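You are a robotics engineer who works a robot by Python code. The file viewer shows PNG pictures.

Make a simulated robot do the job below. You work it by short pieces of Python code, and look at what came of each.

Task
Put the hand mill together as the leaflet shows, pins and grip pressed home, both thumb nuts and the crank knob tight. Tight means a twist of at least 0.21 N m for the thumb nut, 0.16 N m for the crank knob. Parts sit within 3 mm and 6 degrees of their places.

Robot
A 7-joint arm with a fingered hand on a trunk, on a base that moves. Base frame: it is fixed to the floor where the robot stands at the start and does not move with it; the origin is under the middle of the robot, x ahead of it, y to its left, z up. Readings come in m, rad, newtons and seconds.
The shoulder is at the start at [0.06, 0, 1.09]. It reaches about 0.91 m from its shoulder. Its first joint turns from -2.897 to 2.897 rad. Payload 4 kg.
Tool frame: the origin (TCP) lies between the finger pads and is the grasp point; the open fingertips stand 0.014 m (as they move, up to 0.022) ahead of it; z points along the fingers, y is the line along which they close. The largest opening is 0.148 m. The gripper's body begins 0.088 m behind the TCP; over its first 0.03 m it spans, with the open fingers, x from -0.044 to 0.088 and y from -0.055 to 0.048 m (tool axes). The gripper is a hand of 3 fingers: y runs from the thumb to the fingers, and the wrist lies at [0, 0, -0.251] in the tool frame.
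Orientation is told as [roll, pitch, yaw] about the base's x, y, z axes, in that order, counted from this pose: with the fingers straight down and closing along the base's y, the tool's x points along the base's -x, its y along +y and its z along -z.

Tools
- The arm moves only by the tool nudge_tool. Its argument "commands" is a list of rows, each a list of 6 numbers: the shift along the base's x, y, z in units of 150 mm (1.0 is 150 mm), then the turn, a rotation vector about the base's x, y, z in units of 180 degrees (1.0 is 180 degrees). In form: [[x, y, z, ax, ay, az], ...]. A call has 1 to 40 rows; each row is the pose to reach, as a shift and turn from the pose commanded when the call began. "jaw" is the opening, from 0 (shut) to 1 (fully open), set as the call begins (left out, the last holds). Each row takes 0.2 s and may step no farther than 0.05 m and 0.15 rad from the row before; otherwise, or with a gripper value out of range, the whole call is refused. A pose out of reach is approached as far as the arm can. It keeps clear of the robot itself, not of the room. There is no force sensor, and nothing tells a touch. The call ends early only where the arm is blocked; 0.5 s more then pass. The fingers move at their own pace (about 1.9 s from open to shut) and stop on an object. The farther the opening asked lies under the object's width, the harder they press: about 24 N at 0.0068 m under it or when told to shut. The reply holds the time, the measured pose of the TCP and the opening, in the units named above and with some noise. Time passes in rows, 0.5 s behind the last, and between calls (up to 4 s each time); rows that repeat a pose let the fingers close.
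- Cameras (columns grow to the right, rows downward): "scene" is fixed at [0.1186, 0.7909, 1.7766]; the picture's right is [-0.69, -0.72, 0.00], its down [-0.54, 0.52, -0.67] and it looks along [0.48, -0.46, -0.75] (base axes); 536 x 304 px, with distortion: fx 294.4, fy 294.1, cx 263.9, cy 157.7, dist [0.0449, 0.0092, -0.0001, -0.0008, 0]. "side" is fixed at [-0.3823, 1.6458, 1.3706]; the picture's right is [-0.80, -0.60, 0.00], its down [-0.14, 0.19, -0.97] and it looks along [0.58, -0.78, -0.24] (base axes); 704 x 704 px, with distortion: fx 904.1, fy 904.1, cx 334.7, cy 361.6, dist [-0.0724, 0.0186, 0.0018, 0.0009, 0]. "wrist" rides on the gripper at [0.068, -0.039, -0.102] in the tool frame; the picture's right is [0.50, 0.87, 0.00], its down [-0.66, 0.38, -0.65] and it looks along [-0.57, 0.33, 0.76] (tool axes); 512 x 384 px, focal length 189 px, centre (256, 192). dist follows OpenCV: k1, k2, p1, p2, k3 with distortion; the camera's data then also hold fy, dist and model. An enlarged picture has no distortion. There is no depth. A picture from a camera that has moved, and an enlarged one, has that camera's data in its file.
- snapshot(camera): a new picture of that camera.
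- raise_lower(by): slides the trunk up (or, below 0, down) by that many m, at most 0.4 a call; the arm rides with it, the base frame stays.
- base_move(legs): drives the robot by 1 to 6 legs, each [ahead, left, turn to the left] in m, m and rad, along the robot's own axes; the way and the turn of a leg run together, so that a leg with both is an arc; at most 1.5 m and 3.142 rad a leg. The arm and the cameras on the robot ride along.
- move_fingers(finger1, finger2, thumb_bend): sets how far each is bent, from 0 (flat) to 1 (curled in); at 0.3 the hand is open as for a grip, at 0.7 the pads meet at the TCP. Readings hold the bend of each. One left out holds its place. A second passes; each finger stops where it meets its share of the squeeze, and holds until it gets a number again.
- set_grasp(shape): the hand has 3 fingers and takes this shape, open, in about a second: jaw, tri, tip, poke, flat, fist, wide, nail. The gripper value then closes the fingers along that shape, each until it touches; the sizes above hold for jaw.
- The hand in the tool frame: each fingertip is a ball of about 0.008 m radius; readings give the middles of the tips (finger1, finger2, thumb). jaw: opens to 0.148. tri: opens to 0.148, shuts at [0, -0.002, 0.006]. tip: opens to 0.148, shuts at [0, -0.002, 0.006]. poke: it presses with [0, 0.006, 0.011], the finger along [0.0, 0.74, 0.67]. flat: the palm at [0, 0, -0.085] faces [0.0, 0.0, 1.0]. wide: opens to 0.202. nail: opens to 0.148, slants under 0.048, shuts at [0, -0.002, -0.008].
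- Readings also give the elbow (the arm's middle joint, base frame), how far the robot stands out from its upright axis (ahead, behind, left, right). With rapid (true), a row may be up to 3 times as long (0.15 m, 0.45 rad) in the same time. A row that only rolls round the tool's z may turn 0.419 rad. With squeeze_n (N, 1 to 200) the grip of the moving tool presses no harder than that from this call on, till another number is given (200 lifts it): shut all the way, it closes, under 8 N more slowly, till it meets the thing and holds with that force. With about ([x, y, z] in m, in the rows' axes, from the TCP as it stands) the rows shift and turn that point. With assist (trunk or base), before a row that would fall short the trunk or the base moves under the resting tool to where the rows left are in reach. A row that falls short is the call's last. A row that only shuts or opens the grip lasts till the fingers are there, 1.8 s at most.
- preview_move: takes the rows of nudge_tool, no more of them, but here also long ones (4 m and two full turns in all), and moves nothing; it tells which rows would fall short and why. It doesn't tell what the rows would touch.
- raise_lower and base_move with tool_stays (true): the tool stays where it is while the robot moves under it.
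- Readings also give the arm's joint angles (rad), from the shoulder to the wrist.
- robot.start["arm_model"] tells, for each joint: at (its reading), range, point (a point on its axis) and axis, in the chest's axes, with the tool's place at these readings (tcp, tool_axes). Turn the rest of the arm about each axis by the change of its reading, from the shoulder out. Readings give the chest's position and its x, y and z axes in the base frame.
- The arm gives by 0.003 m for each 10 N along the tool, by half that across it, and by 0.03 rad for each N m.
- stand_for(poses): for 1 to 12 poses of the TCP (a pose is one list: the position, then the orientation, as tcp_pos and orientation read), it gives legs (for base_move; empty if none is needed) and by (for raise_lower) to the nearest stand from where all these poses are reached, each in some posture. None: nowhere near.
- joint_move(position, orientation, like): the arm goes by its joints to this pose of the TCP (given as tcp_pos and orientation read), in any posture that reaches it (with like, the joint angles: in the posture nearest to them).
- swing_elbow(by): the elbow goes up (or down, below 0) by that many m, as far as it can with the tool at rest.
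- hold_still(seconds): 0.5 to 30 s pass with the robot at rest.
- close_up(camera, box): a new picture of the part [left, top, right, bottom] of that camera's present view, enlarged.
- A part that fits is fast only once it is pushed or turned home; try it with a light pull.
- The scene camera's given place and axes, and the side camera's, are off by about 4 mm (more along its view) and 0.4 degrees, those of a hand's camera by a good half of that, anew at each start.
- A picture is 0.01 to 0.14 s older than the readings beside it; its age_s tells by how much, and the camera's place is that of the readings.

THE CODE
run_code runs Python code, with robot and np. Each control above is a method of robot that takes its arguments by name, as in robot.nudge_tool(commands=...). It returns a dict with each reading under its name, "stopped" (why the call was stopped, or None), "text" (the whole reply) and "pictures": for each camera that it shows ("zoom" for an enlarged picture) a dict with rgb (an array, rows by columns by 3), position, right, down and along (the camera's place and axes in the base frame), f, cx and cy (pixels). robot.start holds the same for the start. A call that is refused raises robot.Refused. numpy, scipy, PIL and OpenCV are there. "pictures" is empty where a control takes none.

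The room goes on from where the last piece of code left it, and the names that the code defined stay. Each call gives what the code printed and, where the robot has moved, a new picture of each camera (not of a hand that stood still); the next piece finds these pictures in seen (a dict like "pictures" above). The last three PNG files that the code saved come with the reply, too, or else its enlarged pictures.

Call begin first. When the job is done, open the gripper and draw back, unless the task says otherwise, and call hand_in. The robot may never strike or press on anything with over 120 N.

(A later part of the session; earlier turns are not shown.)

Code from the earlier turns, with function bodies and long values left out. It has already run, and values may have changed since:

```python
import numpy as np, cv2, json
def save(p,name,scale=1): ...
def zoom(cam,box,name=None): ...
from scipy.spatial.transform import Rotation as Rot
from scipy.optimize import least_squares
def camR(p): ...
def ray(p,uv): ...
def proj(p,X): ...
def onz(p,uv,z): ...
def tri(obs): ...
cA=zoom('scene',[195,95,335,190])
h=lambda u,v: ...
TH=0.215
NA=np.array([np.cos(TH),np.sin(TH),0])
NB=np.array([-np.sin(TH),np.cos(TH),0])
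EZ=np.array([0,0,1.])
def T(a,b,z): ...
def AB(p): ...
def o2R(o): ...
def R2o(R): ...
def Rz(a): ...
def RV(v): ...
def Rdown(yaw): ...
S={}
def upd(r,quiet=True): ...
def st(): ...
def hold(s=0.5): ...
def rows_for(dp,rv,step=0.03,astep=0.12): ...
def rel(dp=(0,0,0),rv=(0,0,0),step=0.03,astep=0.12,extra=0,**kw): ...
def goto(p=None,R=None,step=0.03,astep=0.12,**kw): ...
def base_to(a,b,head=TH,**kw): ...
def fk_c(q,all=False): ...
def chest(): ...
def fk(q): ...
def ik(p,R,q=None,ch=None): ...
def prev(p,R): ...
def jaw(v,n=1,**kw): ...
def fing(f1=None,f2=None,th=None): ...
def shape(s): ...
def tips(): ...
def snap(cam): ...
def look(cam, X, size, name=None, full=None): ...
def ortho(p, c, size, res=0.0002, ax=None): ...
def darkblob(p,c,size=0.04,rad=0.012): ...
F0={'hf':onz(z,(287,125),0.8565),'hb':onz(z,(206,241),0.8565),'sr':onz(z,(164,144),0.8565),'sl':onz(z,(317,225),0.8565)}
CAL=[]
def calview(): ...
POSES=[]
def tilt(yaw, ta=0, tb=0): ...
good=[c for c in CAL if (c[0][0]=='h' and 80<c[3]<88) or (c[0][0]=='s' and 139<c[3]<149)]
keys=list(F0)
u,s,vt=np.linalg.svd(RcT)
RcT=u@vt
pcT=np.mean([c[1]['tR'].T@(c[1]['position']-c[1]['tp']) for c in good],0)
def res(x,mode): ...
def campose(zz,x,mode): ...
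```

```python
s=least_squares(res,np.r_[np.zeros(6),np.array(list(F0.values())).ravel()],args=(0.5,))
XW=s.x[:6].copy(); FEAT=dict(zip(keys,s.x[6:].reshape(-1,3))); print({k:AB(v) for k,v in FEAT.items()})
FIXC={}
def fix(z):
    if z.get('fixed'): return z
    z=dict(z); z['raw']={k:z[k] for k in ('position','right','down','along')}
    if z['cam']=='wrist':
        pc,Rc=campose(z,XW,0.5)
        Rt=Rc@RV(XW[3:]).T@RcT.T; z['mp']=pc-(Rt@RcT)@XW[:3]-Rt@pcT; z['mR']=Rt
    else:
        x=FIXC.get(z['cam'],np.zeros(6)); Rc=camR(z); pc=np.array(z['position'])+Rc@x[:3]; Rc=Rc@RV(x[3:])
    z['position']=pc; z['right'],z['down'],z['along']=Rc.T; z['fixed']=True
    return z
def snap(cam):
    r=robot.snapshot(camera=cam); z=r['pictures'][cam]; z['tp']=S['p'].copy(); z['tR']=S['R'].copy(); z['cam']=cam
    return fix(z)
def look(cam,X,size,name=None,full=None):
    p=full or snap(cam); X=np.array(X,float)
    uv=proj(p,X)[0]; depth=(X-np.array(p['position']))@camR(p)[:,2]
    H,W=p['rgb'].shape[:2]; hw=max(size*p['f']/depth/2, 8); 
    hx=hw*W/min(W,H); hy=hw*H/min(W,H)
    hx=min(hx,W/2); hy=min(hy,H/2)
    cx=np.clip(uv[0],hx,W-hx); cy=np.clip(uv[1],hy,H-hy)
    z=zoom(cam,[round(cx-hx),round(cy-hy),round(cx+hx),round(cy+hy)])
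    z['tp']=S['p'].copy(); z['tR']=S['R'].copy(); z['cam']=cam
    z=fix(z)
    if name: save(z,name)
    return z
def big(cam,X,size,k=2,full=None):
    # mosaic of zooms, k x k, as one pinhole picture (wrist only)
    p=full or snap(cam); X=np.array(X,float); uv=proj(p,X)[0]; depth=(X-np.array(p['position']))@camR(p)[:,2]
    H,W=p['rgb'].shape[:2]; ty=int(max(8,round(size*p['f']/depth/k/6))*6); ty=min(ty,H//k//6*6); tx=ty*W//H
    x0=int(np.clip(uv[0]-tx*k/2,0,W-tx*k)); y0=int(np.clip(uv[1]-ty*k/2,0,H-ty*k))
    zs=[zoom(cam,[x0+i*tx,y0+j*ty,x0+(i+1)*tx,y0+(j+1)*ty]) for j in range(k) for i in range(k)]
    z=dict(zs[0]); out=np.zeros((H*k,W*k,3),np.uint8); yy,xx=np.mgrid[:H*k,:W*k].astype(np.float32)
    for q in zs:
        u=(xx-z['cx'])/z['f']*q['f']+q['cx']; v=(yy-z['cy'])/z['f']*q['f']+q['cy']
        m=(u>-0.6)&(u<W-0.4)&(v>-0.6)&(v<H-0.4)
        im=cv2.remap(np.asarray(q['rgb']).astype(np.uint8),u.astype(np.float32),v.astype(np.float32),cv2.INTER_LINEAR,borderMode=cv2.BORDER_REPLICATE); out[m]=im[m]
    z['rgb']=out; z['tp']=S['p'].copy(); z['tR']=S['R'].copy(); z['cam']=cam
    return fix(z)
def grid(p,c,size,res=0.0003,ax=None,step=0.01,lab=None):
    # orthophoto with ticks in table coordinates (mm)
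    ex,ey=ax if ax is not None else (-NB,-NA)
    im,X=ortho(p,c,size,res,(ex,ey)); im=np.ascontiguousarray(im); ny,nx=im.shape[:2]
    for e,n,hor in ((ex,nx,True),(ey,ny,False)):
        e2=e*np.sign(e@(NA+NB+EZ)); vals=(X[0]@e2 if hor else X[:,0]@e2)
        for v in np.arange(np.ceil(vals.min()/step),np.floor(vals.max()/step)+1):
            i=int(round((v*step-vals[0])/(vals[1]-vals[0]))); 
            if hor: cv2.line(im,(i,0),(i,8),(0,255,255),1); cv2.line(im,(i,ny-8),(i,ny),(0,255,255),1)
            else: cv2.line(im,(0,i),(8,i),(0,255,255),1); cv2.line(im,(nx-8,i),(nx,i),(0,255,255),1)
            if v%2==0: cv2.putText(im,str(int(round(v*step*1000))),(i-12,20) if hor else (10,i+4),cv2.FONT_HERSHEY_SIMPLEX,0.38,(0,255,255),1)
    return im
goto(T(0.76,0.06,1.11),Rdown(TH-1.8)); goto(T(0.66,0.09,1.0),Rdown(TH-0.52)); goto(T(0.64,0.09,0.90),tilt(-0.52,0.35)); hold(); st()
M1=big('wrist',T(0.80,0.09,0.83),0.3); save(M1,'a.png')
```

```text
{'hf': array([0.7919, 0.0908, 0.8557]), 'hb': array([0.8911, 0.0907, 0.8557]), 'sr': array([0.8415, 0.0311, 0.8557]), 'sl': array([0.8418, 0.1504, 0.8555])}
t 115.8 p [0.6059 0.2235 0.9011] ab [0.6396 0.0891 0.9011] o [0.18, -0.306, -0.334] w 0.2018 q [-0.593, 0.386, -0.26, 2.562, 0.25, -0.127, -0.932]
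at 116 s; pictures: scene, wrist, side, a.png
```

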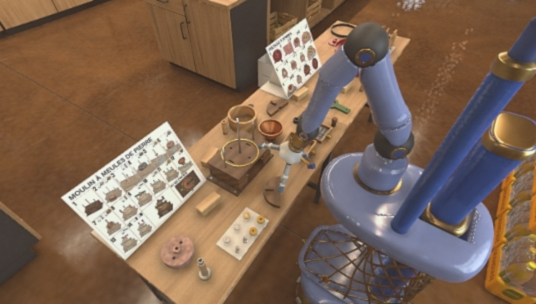

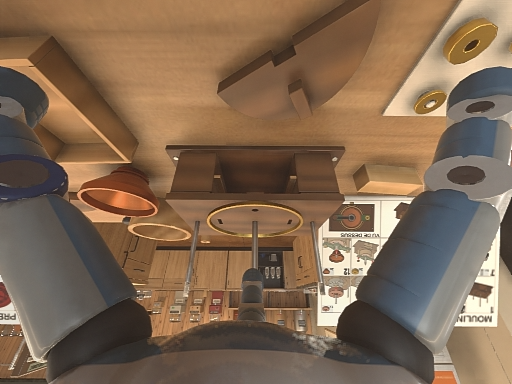

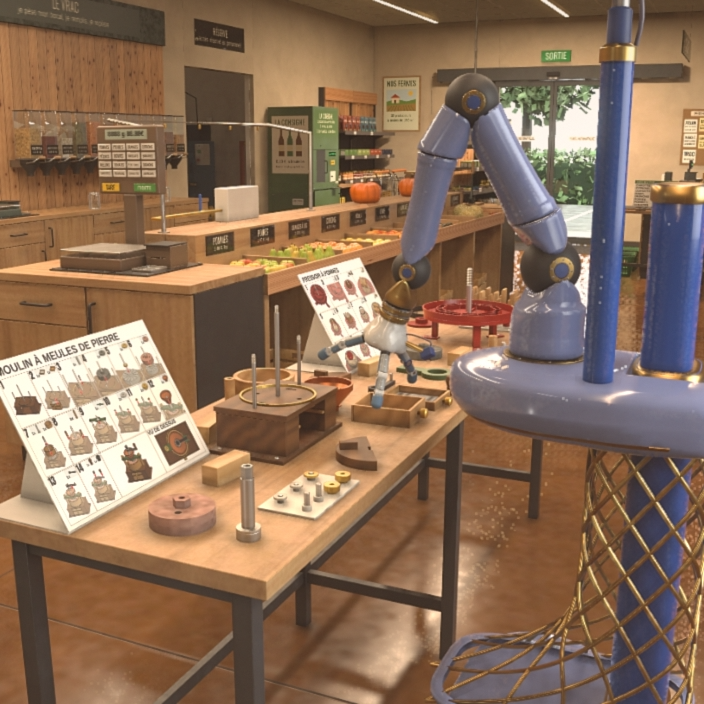

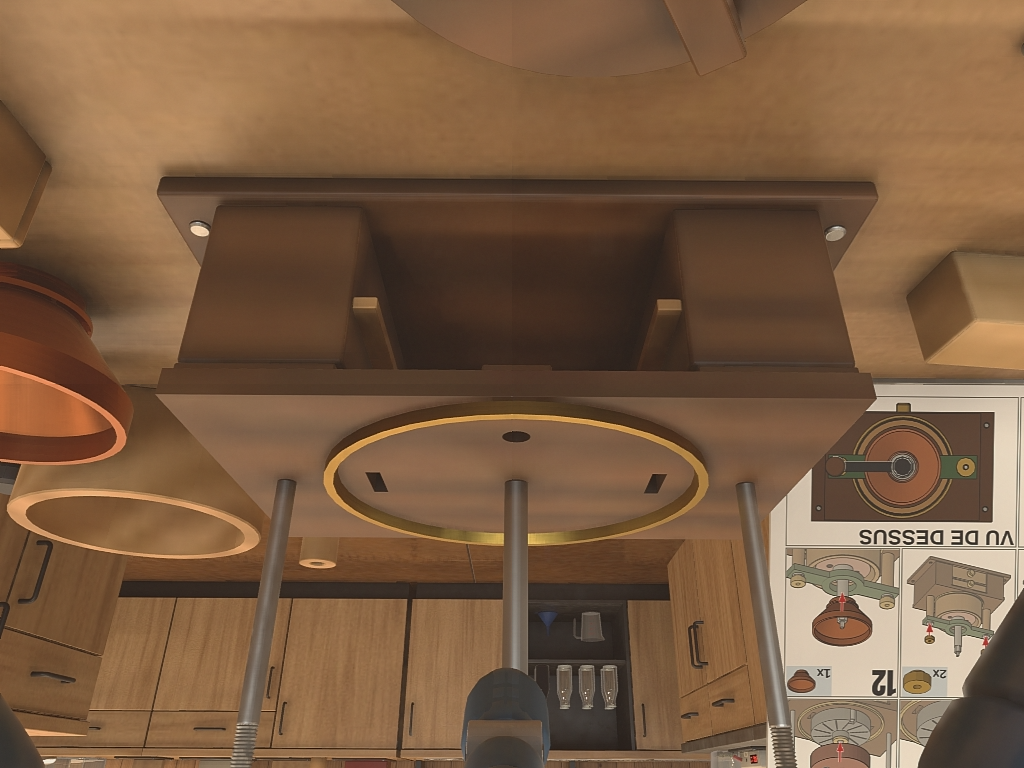

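```python
def ona(p,uv,a):
    o,d=ray(p,uv); return o+d*(a-o@NA)/(d@NA)
ZT=0.8557
print('top corners',AB(onz(M1,(157,394),ZT)),AB(onz(M1,(876,398),ZT)))
for n,uv in [('postR',(287,481)),('spindle',(517,482)),('postL',(746,484))]: print(n,AB(onz(M1,uv,ZT)))
af=AB(onz(M1,(157,394),ZT))[0]
for da in (0,0.003,0.006):
  print(da,[AB(ona(M1,uv,af+da)).round(4).tolist() for uv in [(163,368),(360,209),(679,210),(341,362),(693,365),(353,297),(378,297),(353,307),(657,300),(682,310),(482,366),(551,366)]])
print([AB(onz(M1,uv,z)).round(4).tolist() for uv,z in [((160,177),0.76),((875,183),0.76)]])
save(grid(M1,T(af+0.003,0.09,0.81),(0.28,0.12),0.0003,ax=(-NB,-EZ)),'a.png')
zs=look('side',T(0.84,0.09,0.9),0.32,'b.png')
```

```text
top corners [ 0.7582 -0.0288  0.8557] [0.7574 0.211  0.8557]
postR [ 0.8411 -0.0074  0.8557]
spindle [0.8403 0.0914 0.8557]
postL [0.8408 0.1898 0.8557]
0 [[0.7582, -0.0291, 0.8458], [0.7582, 0.0302, 0.7755], [0.7582, 0.1532, 0.7748], [0.7582, 0.031, 0.843], [0.7582, 0.1515, 0.8432], [0.7582, 0.0321, 0.8163], [0.7582, 0.0411, 0.8162], [0.7582, 0.0326, 0.8205], [0.7582, 0.1413, 0.8166], [0.7582, 0.1499, 0.8208], [0.7582, 0.0793, 0.8442], [0.7582, 0.1029, 0.844]]
0.003 [[0.7612, -0.0307, 0.8442], [0.7612, 0.0294, 0.773], [0.7612, 0.1541, 0.7723], [0.7612, 0.0302, 0.8413], [0.7612, 0.1522, 0.8415], [0.7612, 0.0313, 0.8142], [0.7612, 0.0404, 0.8142], [0.7612, 0.0318, 0.8186], [0.7612, 0.142, 0.8146], [0.7612, 0.1507, 0.8188], [0.7612, 0.0791, 0.8425], [0.7612, 0.103, 0.8423]]
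0.006 [[0.7642, -0.0323, 0.8426], [0.7642, 0.0286, 0.7704], [0.7642, 0.1549, 0.7697], [0.7642, 0.0294, 0.8397], [0.7642, 0.153, 0.8399], [0.7642, 0.0306, 0.8122], [0.7642, 0.0398, 0.8121], [0.7642, 0.031, 0.8166], [0.7642, 0.1426, 0.8126], [0.7642, 0.1514, 0.8169], [0.7642, 0.079, 0.8409], [0.7642, 0.1031, 0.8407]]
[[0.7582, -0.0504, 0.76], [0.7586, 0.2324, 0.76]]
at 116 s; pictures: a.png, b.png
```

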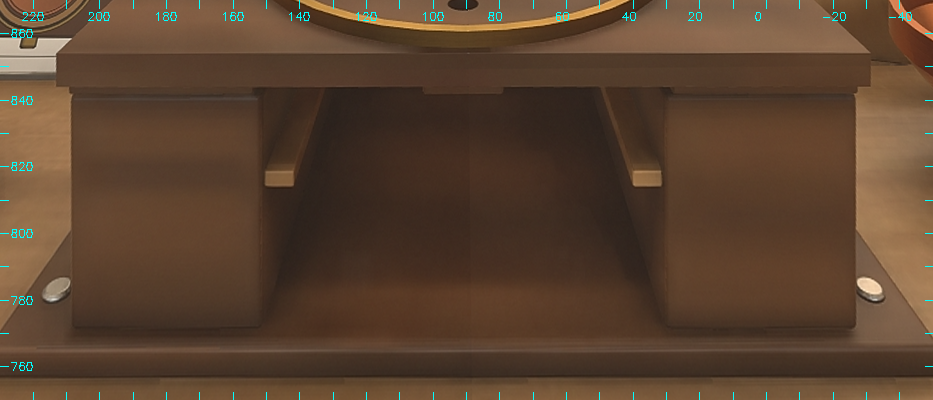

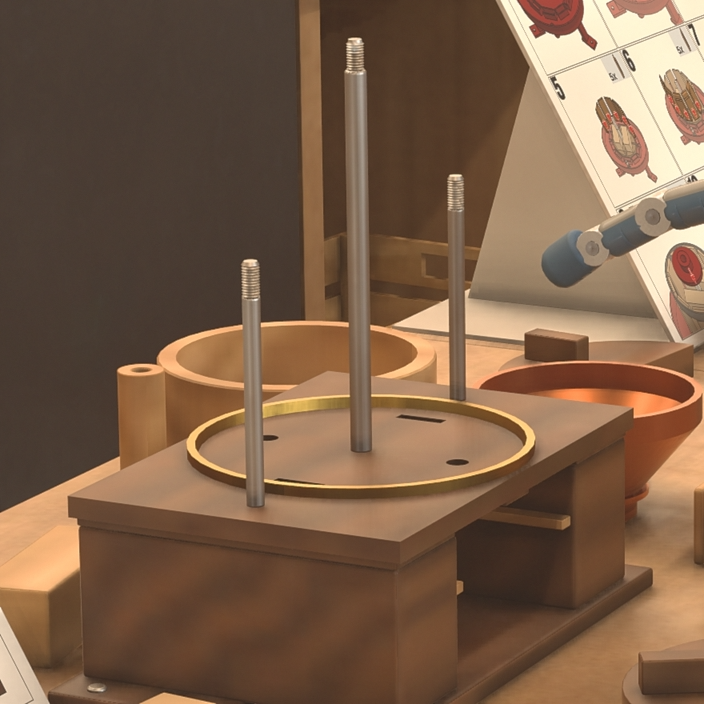

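```python
FIXOBS={'side':[],'scene':[]}
def unfix(z):
    z=dict(z); z.update(z['raw']); z['fixed']=False; return z
def refit(cam):
    obs=FIXOBS[cam]
    def f(x):
        out=[]
        for z,uv,X in obs:
            z0=unfix(z); Rc=camR(z0); pc=np.array(z0['position'])+Rc@x[:3]; Rc=Rc@RV(x[3:]); c=Rc.T@(X-pc)
            n=np.array([(uv[0]-z['cx'])/z['f'],(uv[1]-z['cy'])/z['f']]); out.append((c[:2]-n*c[2])*1000)
        return np.r_[np.concatenate(out)/0.5,x[:3]/[0.004,0.004,0.006],x[3:]/0.007]
    s=least_squares(f,np.zeros(6)); FIXC[cam]=s.x; print(cam,s.x[:3]*1000,np.degrees(s.x[3:]),(s.fun[:-6]*0.5).round(1))
for uv,X in [((457,462),FEAT['hf']),((421,418),FEAT['sr']),((400,543),T(0.758,0.211,ZT)),((633,408),T(0.758,-0.029,ZT)),((67,495),T(0.925,0.211,ZT)),((330,371),T(0.925,-0.029,ZT))]:
    FIXOBS['side'].append((zs,uv,X))
refit('side')
cA['cam']='scene'; cAf=fix(cA)
for uv,X in [((436,402),FEAT['hf']),((316,341),FEAT['hb']),((428,318),FEAT['sr']),((319,427),FEAT['sl'])]:
    FIXOBS['scene'].append((cAf,(uv[0]/2-0.25,uv[1]/2-0.25),X))
refit('scene')
goto(T(0.66,0.05,1.0),Rdown(TH-0.52)); goto(T(0.70,-0.18,0.94),Rdown(TH-0.52)); hold(); st()
D1=big('wrist',T(0.69,-0.17,0.79),0.26); save(D1,'a.png')
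Ds=look('side',T(0.69,-0.17,0.79),0.26,'b.png')
```

```text
side [ 4.1528 -0.8759 -6.3708] [ 0.0556 -0.2649 -0.1625] [ 0.2  0.2  0.2  0.3  0.2 -0.3  0.6  0.1  0.   0.  -1.1 -0.3]
scene [ 1.0926  0.4779 -0.773 ] [ 0.0847  0.1679 -0.0887] [-0.   0.1 -0.  -0.1 -0.1 -0.2  0.1  0.2]
t 120.0 p [ 0.7224 -0.0265  0.9386] ab [ 0.7001 -0.18    0.9386] o [-0.002, 0.001, -0.306] w 0.2018 q [0.059, 0.565, -0.464, 1.948, 0.374, 0.712, -1.796]
at 120 s; pictures: scene, wrist, side, a.png, b.png
```

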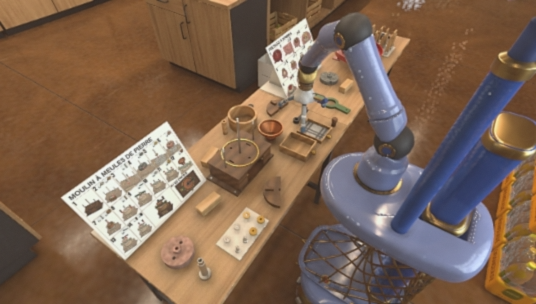

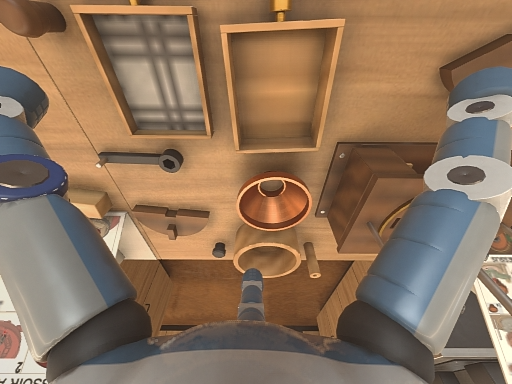

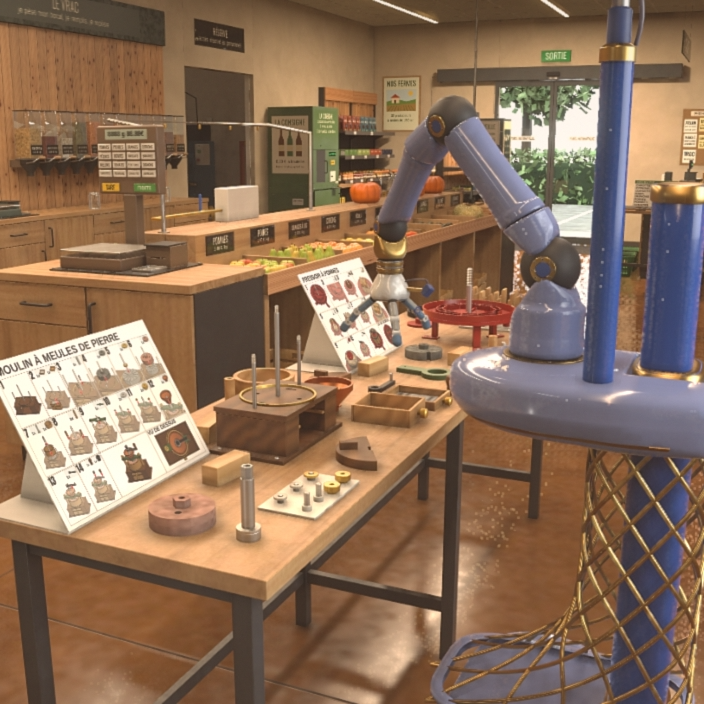

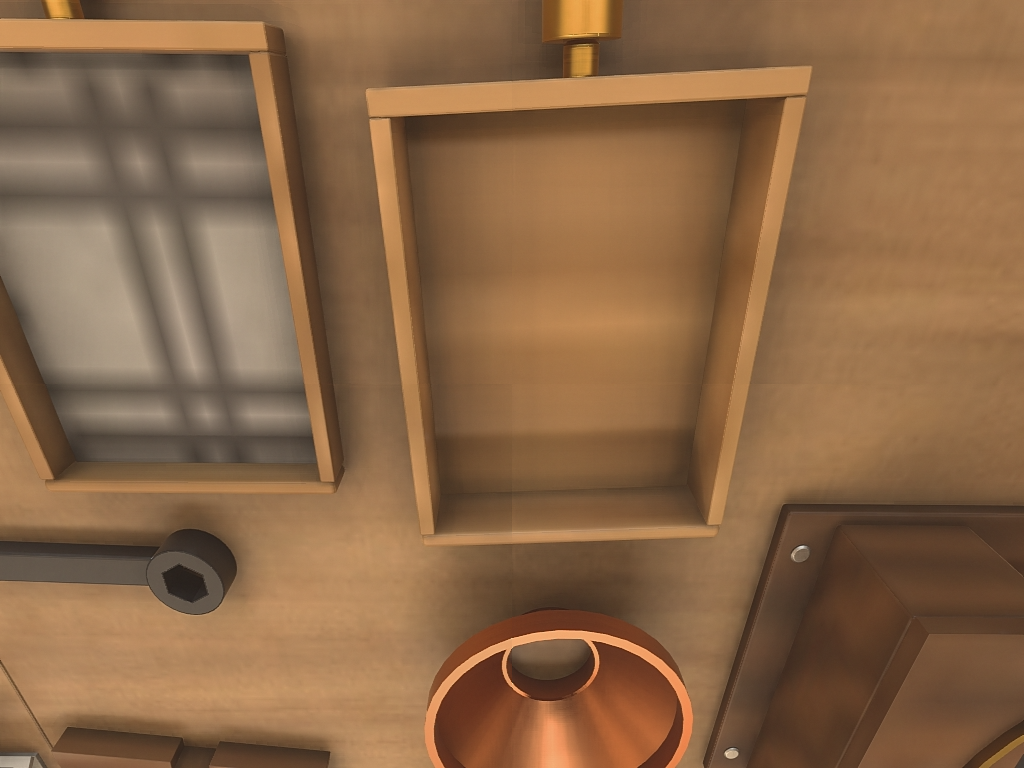

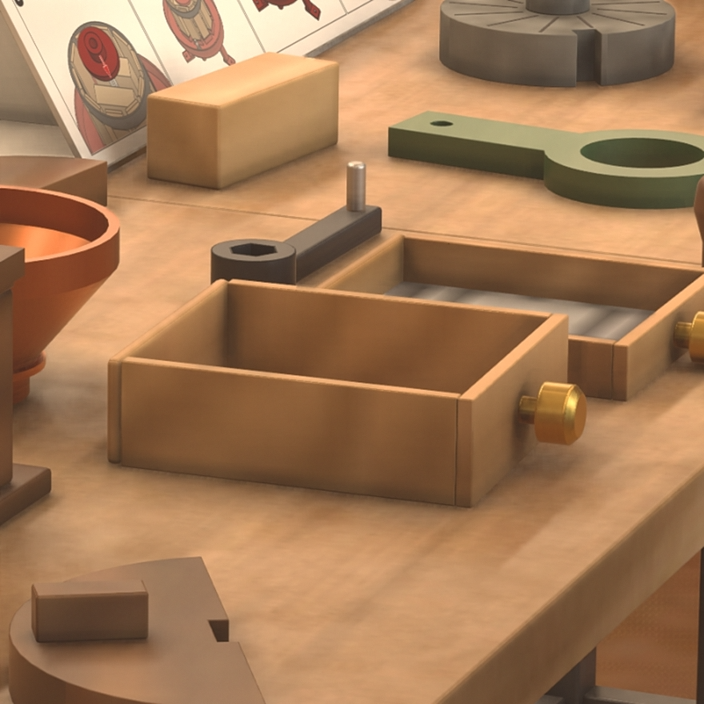

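```python
def t2(*obs):
    X,e=tri(list(obs)); return AB(X).round(4).tolist(),round(e[0]*1000,1)
print('deep FL',t2((D1,(811,66)),(Ds,(472,396))),'FR',t2((D1,(367,89)),(Ds,(567,315))),'BL',t2((D1,(718,536)),(Ds,(108,361))),'BR',t2((D1,(423,545)),(Ds,(220,280))))
print('foot',AB(onz(Ds,(470,505),0.76)))
print('sieve BR',t2((D1,(47,490)),(Ds,(398,231))),'FL',t2((D1,(264,21)),(Ds,(628,343))))
print('crank hub',t2((D1,(184,583)),(Ds,(253,249))))
goto(T(0.60,-0.22,0.92),Rdown(TH-0.52)); hold(); st()
D2=big('wrist',T(0.66,-0.22,0.79),0.25); save(D2,'a.png')
```

```text
deep FL ([0.6155, -0.095, 0.8023], 0.2) FR ([0.6208, -0.211, 0.8012], 0.3) BL ([0.7522, -0.088, 0.7998], 0.0) BR ([0.7572, -0.2049, 0.7999], 0.2)
foot [ 0.6179 -0.1015  0.76  ]
sieve BR ([0.7428, -0.3569, 0.7836], 0.4) FL ([0.6066, -0.2398, 0.7846], 0.0)
crank hub ([0.7887, -0.3162, 0.7806], 0.8)
t 121.7 p [ 0.6327 -0.0876  0.9188] ab [ 0.5994 -0.2206  0.9188] o [-0.002, 0.0, -0.306] w 0.2018 q [0.272, 0.469, -0.436, 2.203, 0.38, 0.539, -2.046]
at 122 s; pictures: scene, wrist, side, a.png
```

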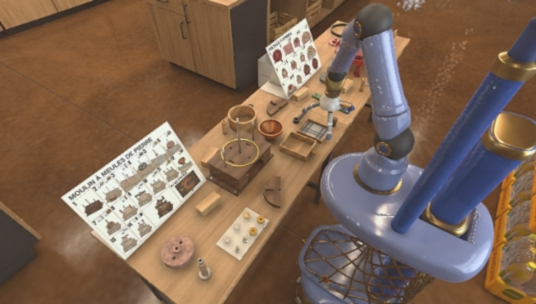

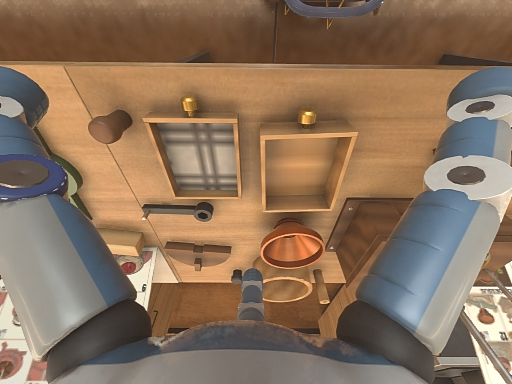

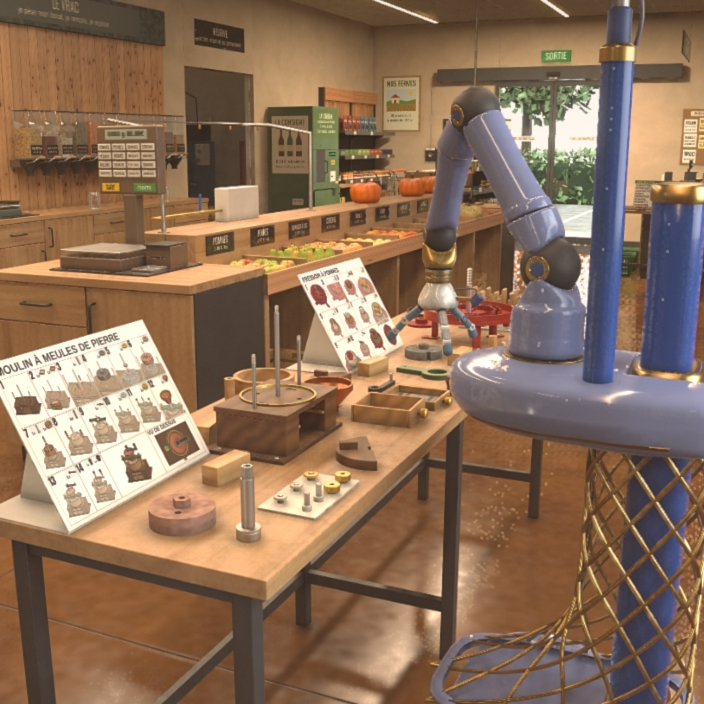

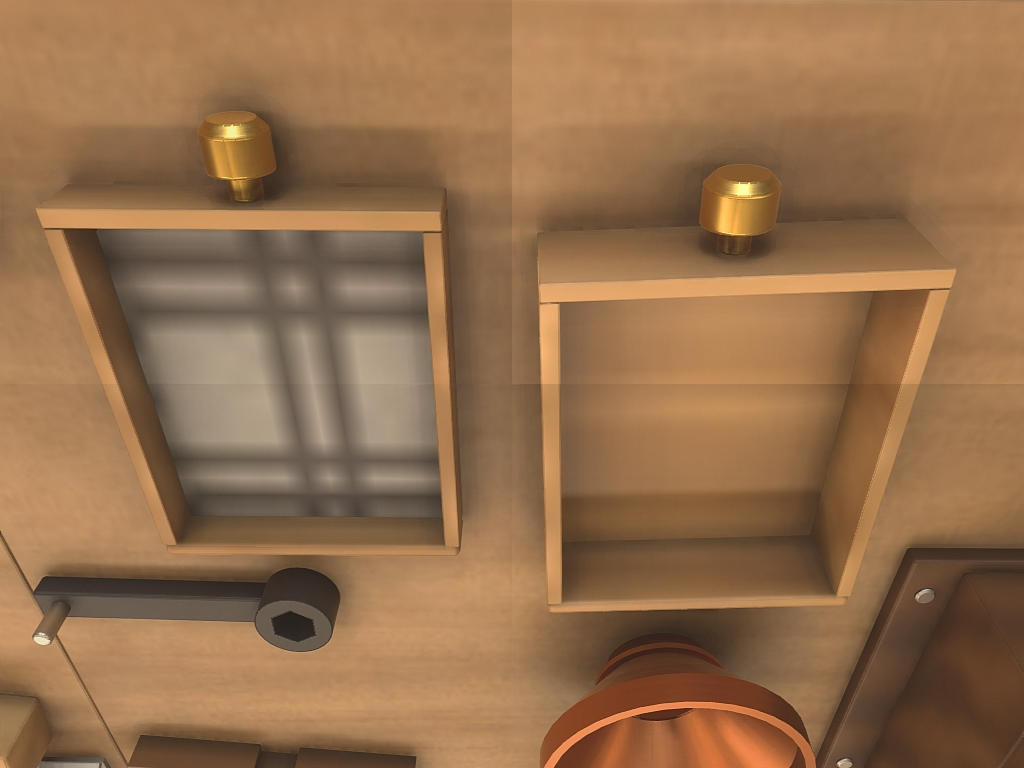

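```python
print('deep FL',t2((D1,(811,66)),(D2,(955,269))),'FR',t2((D1,(367,89)),(D2,(539,284))),'BL',t2((D1,(718,536)),(D2,(847,605))),'BR',t2((D1,(423,545)),(D2,(548,613))))
print('sieve BR',t2((D1,(47,490)),(D2,(167,553))),'FL',t2((D1,(264,21)),(D2,(442,211))),'BL',t2((D1,(336,492)),(D2,(459,555))))
print('deep knob',t2((D2,(742,173)),(Ds,(574,414))))
print('feet',AB(onz(D2,(905,219),0.76)),AB(onz(D2,(538,233),0.76)),AB(onz(D2,(445,188),0.76)),AB(onz(D2,(70,184),0.76)))
print('sieve top',AB(onz(D2,(37,208),0.784)),AB(onz(D2,(442,211),0.784)),AB(onz(D2,(167,553),0.784)),AB(onz(D2,(459,555),0.784)))
save(np.hstack([grid(D2,T(0.67,-0.15,0.801),(0.15,0.2),0.0003),grid(D2,T(0.67,-0.3,0.784),(0.15,0.2),0.0003)]),'a.png')
look('side',S['p']+[0,0,0.08],0.3,'b.png');
```

```text
deep FL ([0.6154, -0.0945, 0.7996], 0.3) FR ([0.6207, -0.2118, 0.7993], 0.5) BL ([0.7523, -0.0883, 0.7998], 0.2) BR ([0.757, -0.2054, 0.8003], 0.6)
sieve BR ([0.7437, -0.3591, 0.7811], 0.4) FL ([0.6065, -0.2405, 0.7818], 0.1) BL ([0.7435, -0.2414, 0.7815], 0.4)
deep knob ([0.5969, -0.1546, 0.7812], 1.3)
feet [ 0.6159 -0.0946  0.76  ] [ 0.6211 -0.212   0.76  ] [ 0.6071 -0.2413  0.76  ] [ 0.6067 -0.3583  0.76  ]
sieve top [ 0.6056 -0.3573  0.784 ] [ 0.6058 -0.2404  0.784 ] [ 0.7412 -0.3578  0.784 ] [ 0.7414 -0.2415  0.784 ]
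at 122 s; pictures: a.png, b.png
```

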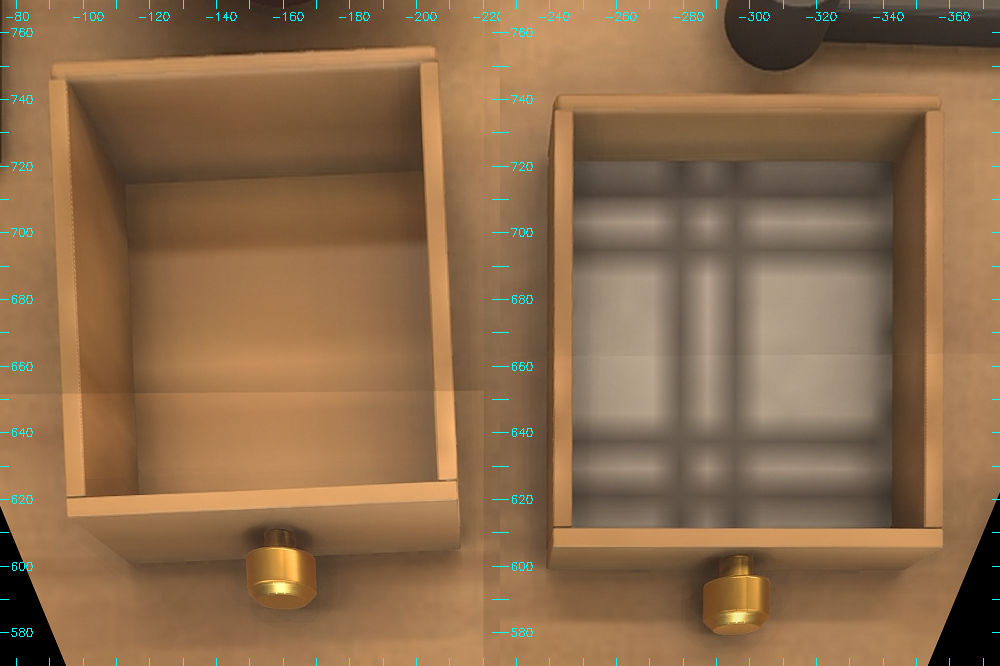

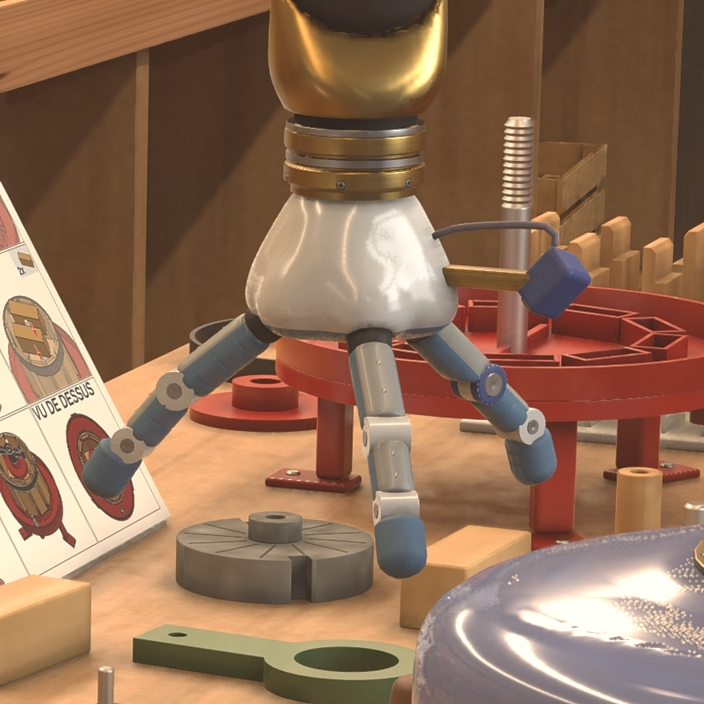

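```python
P=T(0.66,0.15,1.08); sc=snap('side'); d=P-sc['position']; az=np.arctan2(d[1],d[0]); print(az)
goto(T(0.62,-0.15,1.05)); goto(P,Rdown(az)); hold(); st()
def handpic():
    z=look('side',S['p']+[0,0,0.05],0.2)
    ey=S['R'][:,1]; im,X=ortho(z,S['p']+[0,0,0.05]-ey*0.02,(0.16,0.16),0.0005,(-ey,-EZ)); im=np.ascontiguousarray(im)
    for k in range(-10,7):
        i=int(round(159.5-(k*0.01+0.02)/0.0005)); cv2.line(im,(i,0),(i,6 if k else 320),(0,255,255),1)
    for k in range(-13,4):
        i=int(round(159.5+(k*0.01+0.05)/0.0005)); cv2.line(im,(0,i),(6 if k else 320,i),(0,255,255),1)
    t=tips()[2]; cv2.circle(im,(int(round(159.5-(t[1]+0.02)/0.0005)),int(round(159.5+(t[2]+0.05)/0.0005))),16,(255,0,0),1)
    return im
ims=[]
shape('jaw')
for v in [1,0.6,0.3,0.1]:
    jaw(v); hold(); ims.append(handpic())
shape('nail')
for v in [0.25,0.05]:
    jaw(v); hold(); ims.append(handpic())
save(np.vstack([np.hstack(ims[:3]),np.hstack(ims[3:])]),'a.png',1.3)
shape('jaw')
```

```text
-0.93607512239482
t 126.6 p [0.6109 0.2869 1.0801] ab [0.658  0.15   1.0801] o [0.003, 0.002, -0.932] w 0.2018 q [-0.524, 0.147, -0.133, 1.991, 0.024, 1.002, -0.045]
at 141 s; pictures: scene, wrist, side, a.png
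```

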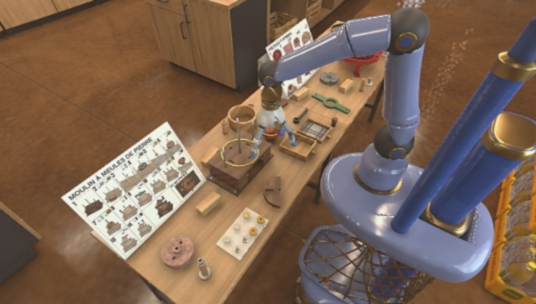

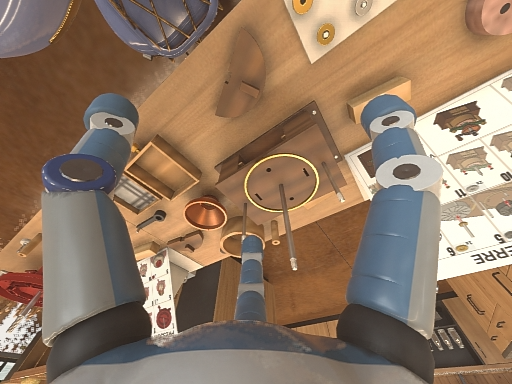

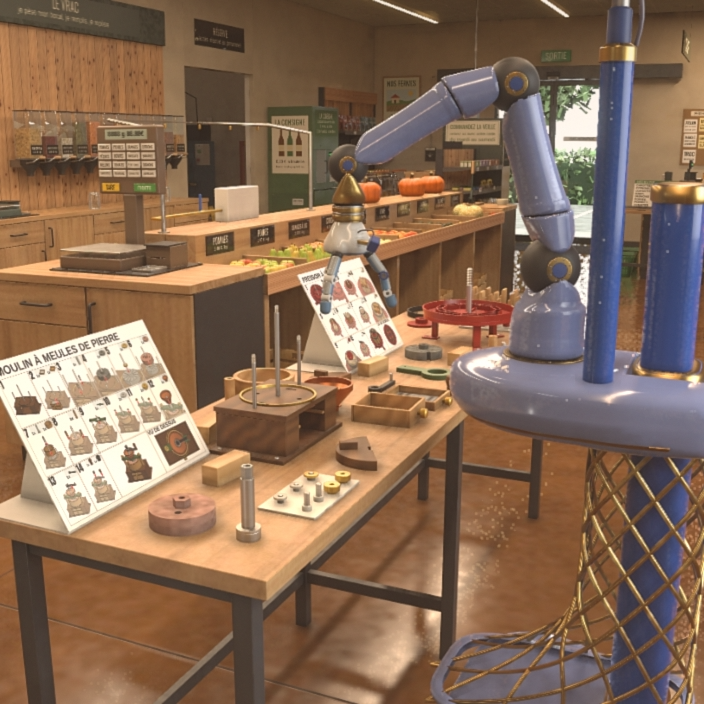

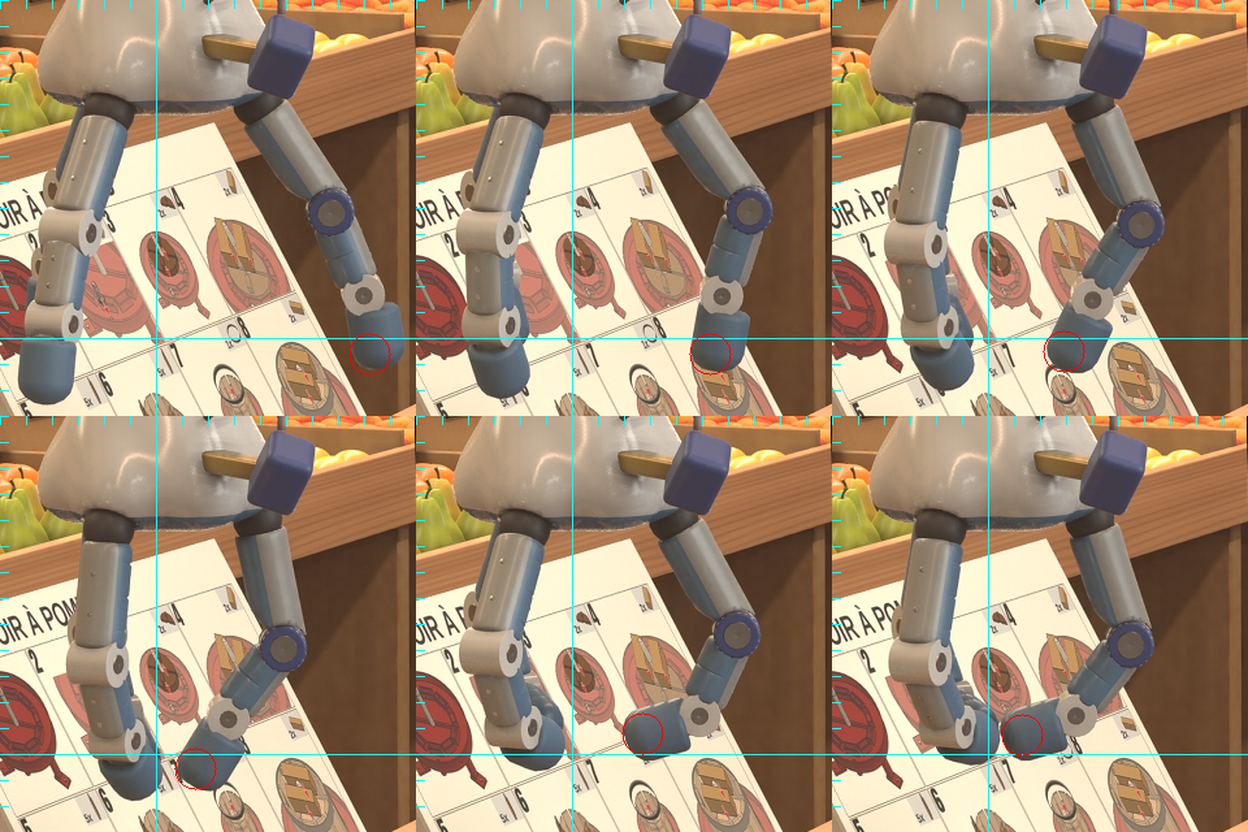

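```python
shape('wide')
goto(T(0.64,0.15,0.93),Rdown(TH-0.52)); hold(); st()
H1=big('wrist',T(0.63,0.16,0.78),0.22)
Hs=look('side',T(0.62,0.15,0.78),0.2,'b.png')
goto(T(0.62,0.37,0.90),Rdown(TH-0.52)); hold(); st()
Y1=big('wrist',T(0.635,0.36,0.78),0.2)
Ys=look('side',T(0.635,0.36,0.78),0.2)
save(H1,'a.png'); save(Y1,'c.png')
```

```text
t 144.7 p [0.5929 0.2834 0.9296] ab [0.6397 0.1504 0.9296] o [0.002, -0.005, -0.307] w 0.2006 q [-0.503, 0.398, -0.087, 2.21, 0.059, 0.532, -0.677]
t 147.2 p [0.5264 0.4929 0.8998] ab [0.6194 0.3692 0.8998] o [-0.001, 0.001, -0.305] w 0.2006 q [-0.901, 0.707, -0.044, 1.742, 0.047, 0.693, -0.215]
at 147 s; pictures: scene, wrist, side, b.png, a.png, c.png
```

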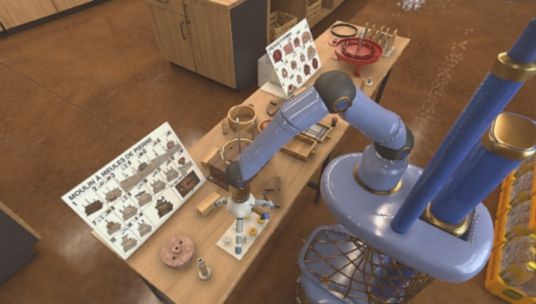

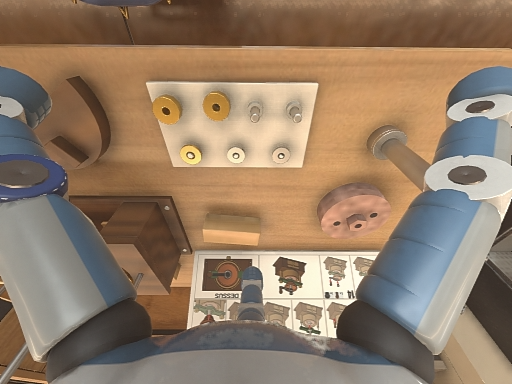

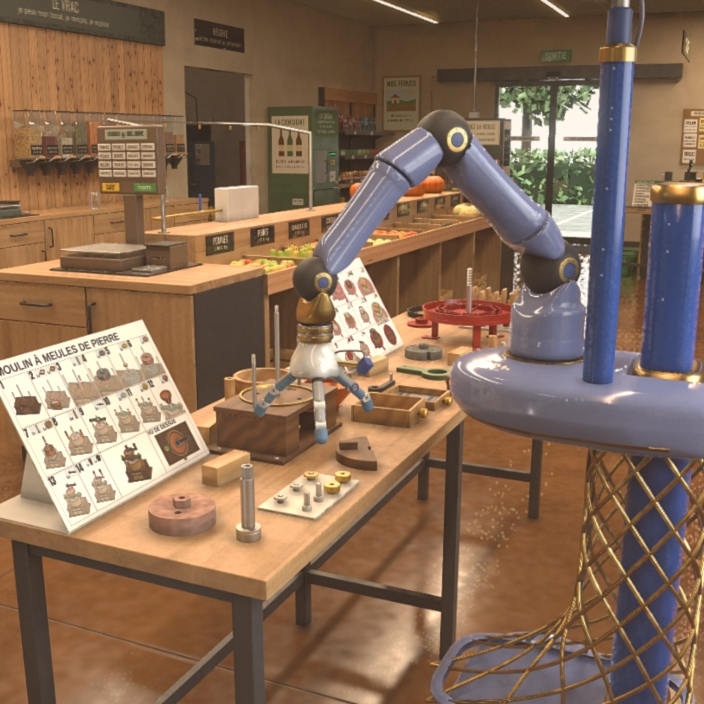

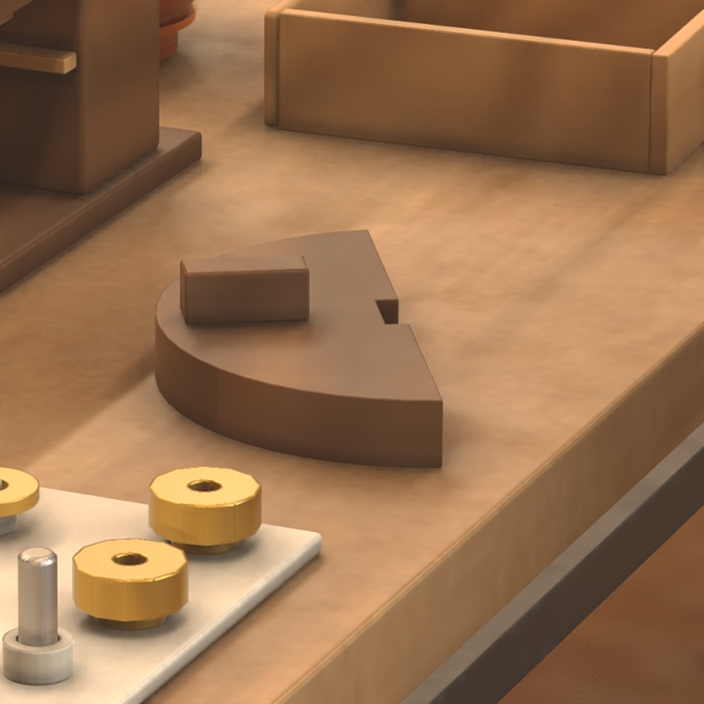

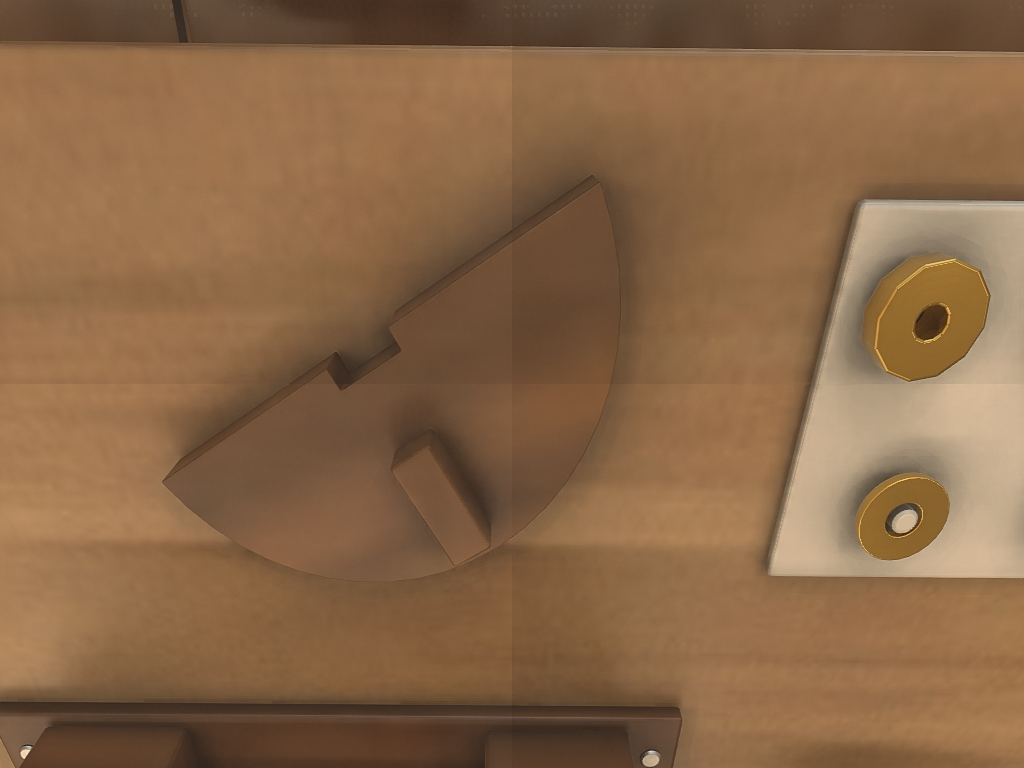

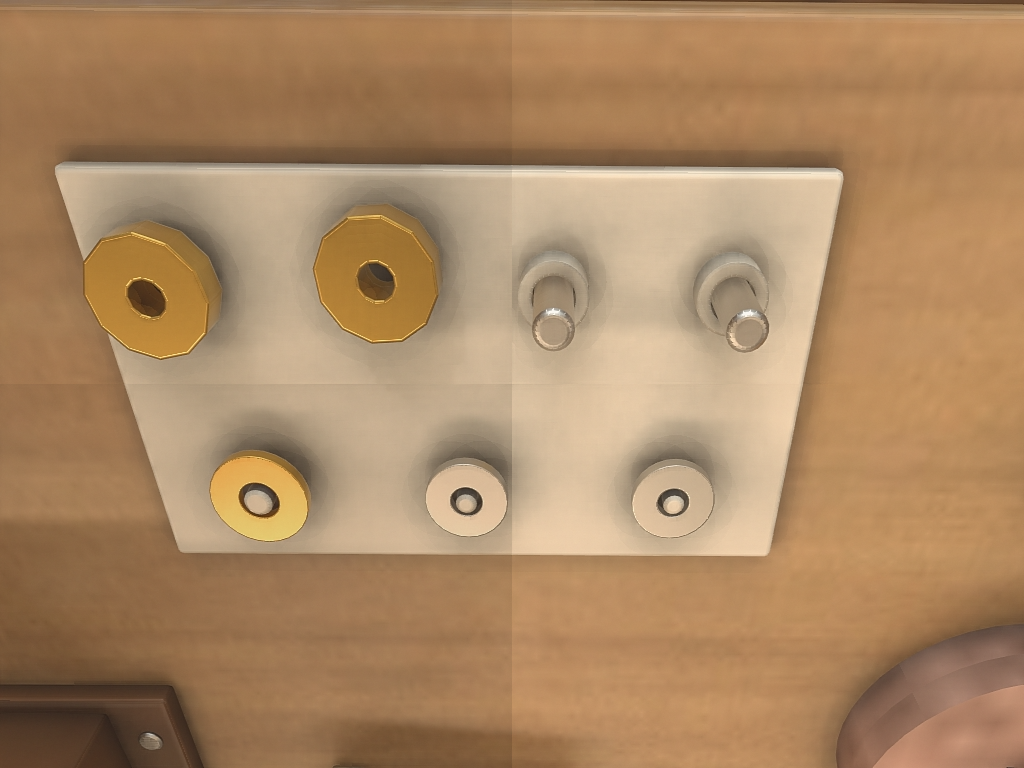

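```python
print('moon tipL',t2((H1,(600,182)),(Hs,(442,401))),'tipR',t2((H1,(163,481)),(Hs,(369,230))),'handle',t2((H1,(491,546)),(Hs,(184,277))),t2((H1,(391,468)),(Hs,(303,256))))
print('nutA',t2((H1,(931,323)),(Y1,(146,297))),'brass',t2((H1,(904,520)),(Y1,(258,500))),'tray',t2((H1,(860,205)),(Y1,(56,167))),t2((H1,(769,575)),(Y1,(180,552))))
save(grid(H1,T(0.66,0.15,0.778),(0.22,0.2),0.0004),'a.png'); save(Ys,'b.png')
```

```text
moon tipL ([0.5814, 0.1796, 0.7811], 0.7) tipR ([0.6574, 0.0507, 0.7813], 0.5) handle ([0.6716, 0.153, 0.796], 0.3) ([0.6473, 0.124, 0.797], 0.4)
nutA ([0.6117, 0.2724, 0.7839], 0.7) brass ([0.669, 0.2858, 0.7804], 0.5) tray ([0.5874, 0.2518, 0.7659], 0.5) ([0.6952, 0.2518, 0.7676], 0.4)
at 147 s; pictures: a.png, b.png
```

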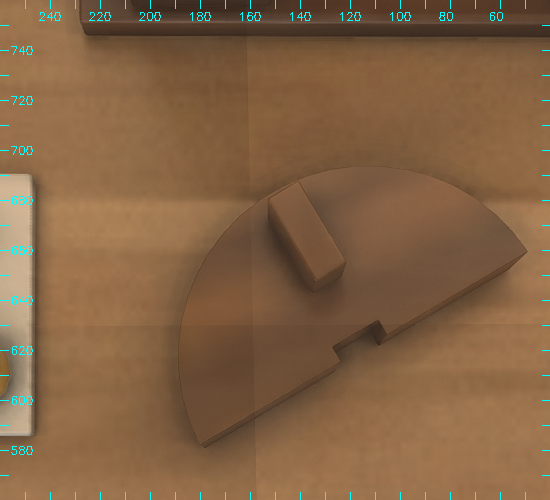

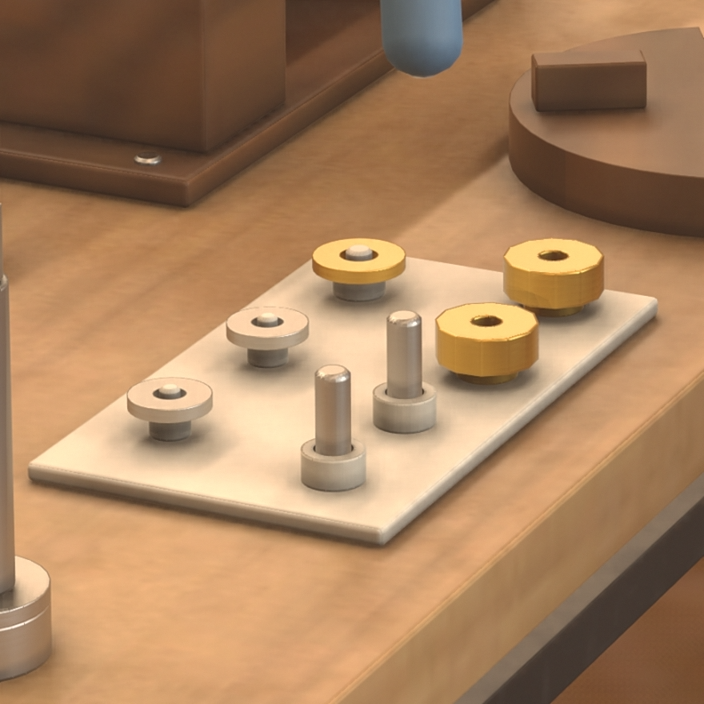

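```python
def meas(r=None):
    z=None
    if r is not None and 'wrist' in r.get('pictures',{}): z=r['pictures']['wrist']
    if z is None: z=robot.snapshot(camera='wrist')['pictures']['wrist']
    Rp=camR(z)@RcT.T; pp=np.array(z['position'])-Rp@pcT
    return (pp+S['p'])/2, RV(0.5*Rot.from_matrix(Rp@S['R'].T).as_rotvec())@S['R']
def sync(r=None):
    S['cp'],S['cR']=meas(r)
def mv(dp=(0,0,0),rv=(0,0,0),step=0.03,astep=0.12,al=None,extra=0,**kw):
    dp=np.array(dp,float); rv=np.array(rv,float)
    r=rel(dp,rv,step,astep,extra=extra,**kw)
    S['cp']=S['cp']+dp; S['cR']=RV(rv)@S['cR']
    p,R=meas(r); S['mp'],S['mR']=p,R; e=p-S['cp']; er=Rot.from_matrix(R@S['cR'].T).as_rotvec()
    S['err']=AB(e)*1000; S['erot']=AB(er)*1000
    if al is None: al=0.7 if (np.linalg.norm(dp)>0.05 or np.linalg.norm(rv)>0.2) else 0.3
    if r.get('stopped'): al=1
    if np.linalg.norm(e)>0.003 and al>0: print('  large error',S['err'].round(1),S['erot'].round(1))
    S['cp']=S['cp']+al*e; S['cR']=RV(al*er)@S['cR']
    return r
def go(p=None,R=None,**kw):
    dp=np.zeros(3) if p is None else np.array(p)-S['cp']
    rv=np.zeros(3) if R is None else Rot.from_matrix(R@S['cR'].T).as_rotvec()
    return mv(dp,rv,**kw)
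def st():
    print('t',S['t'],'ab',AB(S['mp']),'err',S['err'].round(1),S['erot'].round(0),'yaw',round(R2o(S['mR'])[2]-TH,3),'w',S['grip_width'],'q',S['joint angles'])
def rho2j(rho): return (rho-0.008)/0.074
def tipsW(): return S['mp']+tips()@S['mR'].T
sync()
go(T(0.62,0.30,0.97)); shape('jaw'); jaw(rho2j(0.042))
go(T(0.606,-0.15,0.95),Rdown(TH-np.pi/2)); st()
go(T(0.606,-0.2995,0.82),Rdown(TH-np.pi/2)); st()
W=big('wrist',T(0.606,-0.2995,0.775),0.1); save(W,'a.png'); print(AB(tipsW()))
Ws=look('side',T(0.606,-0.2995,0.79),0.2,'b.png')
```

```text
t 154.9 ab [ 0.6062 -0.1502  0.9493] err [ 0.2 -0.2 -0.7] [5. 1. 8.] yaw -1.563 w 0.0674 q [0.016, 0.332, -0.513, 2.295, 0.304, 0.581, -0.768]
  large error [-2.8  0.4  0.9] [ 2.2  1.3 -0.7]
t 156.9 ab [ 0.6032 -0.2991  0.8209] err [-2.8  0.4  0.9] [ 2.  1. -1.] yaw -1.571 w 0.0674 q [0.567, 0.81, -0.278, 1.969, 0.494, 0.433, -1.215]
[[ 0.6244 -0.2633  0.8151]
 [ 0.6236 -0.3351  0.8156]
 [ 0.5611 -0.2991  0.8145]]
at 157 s; pictures: scene, wrist, side, a.png, b.png
```

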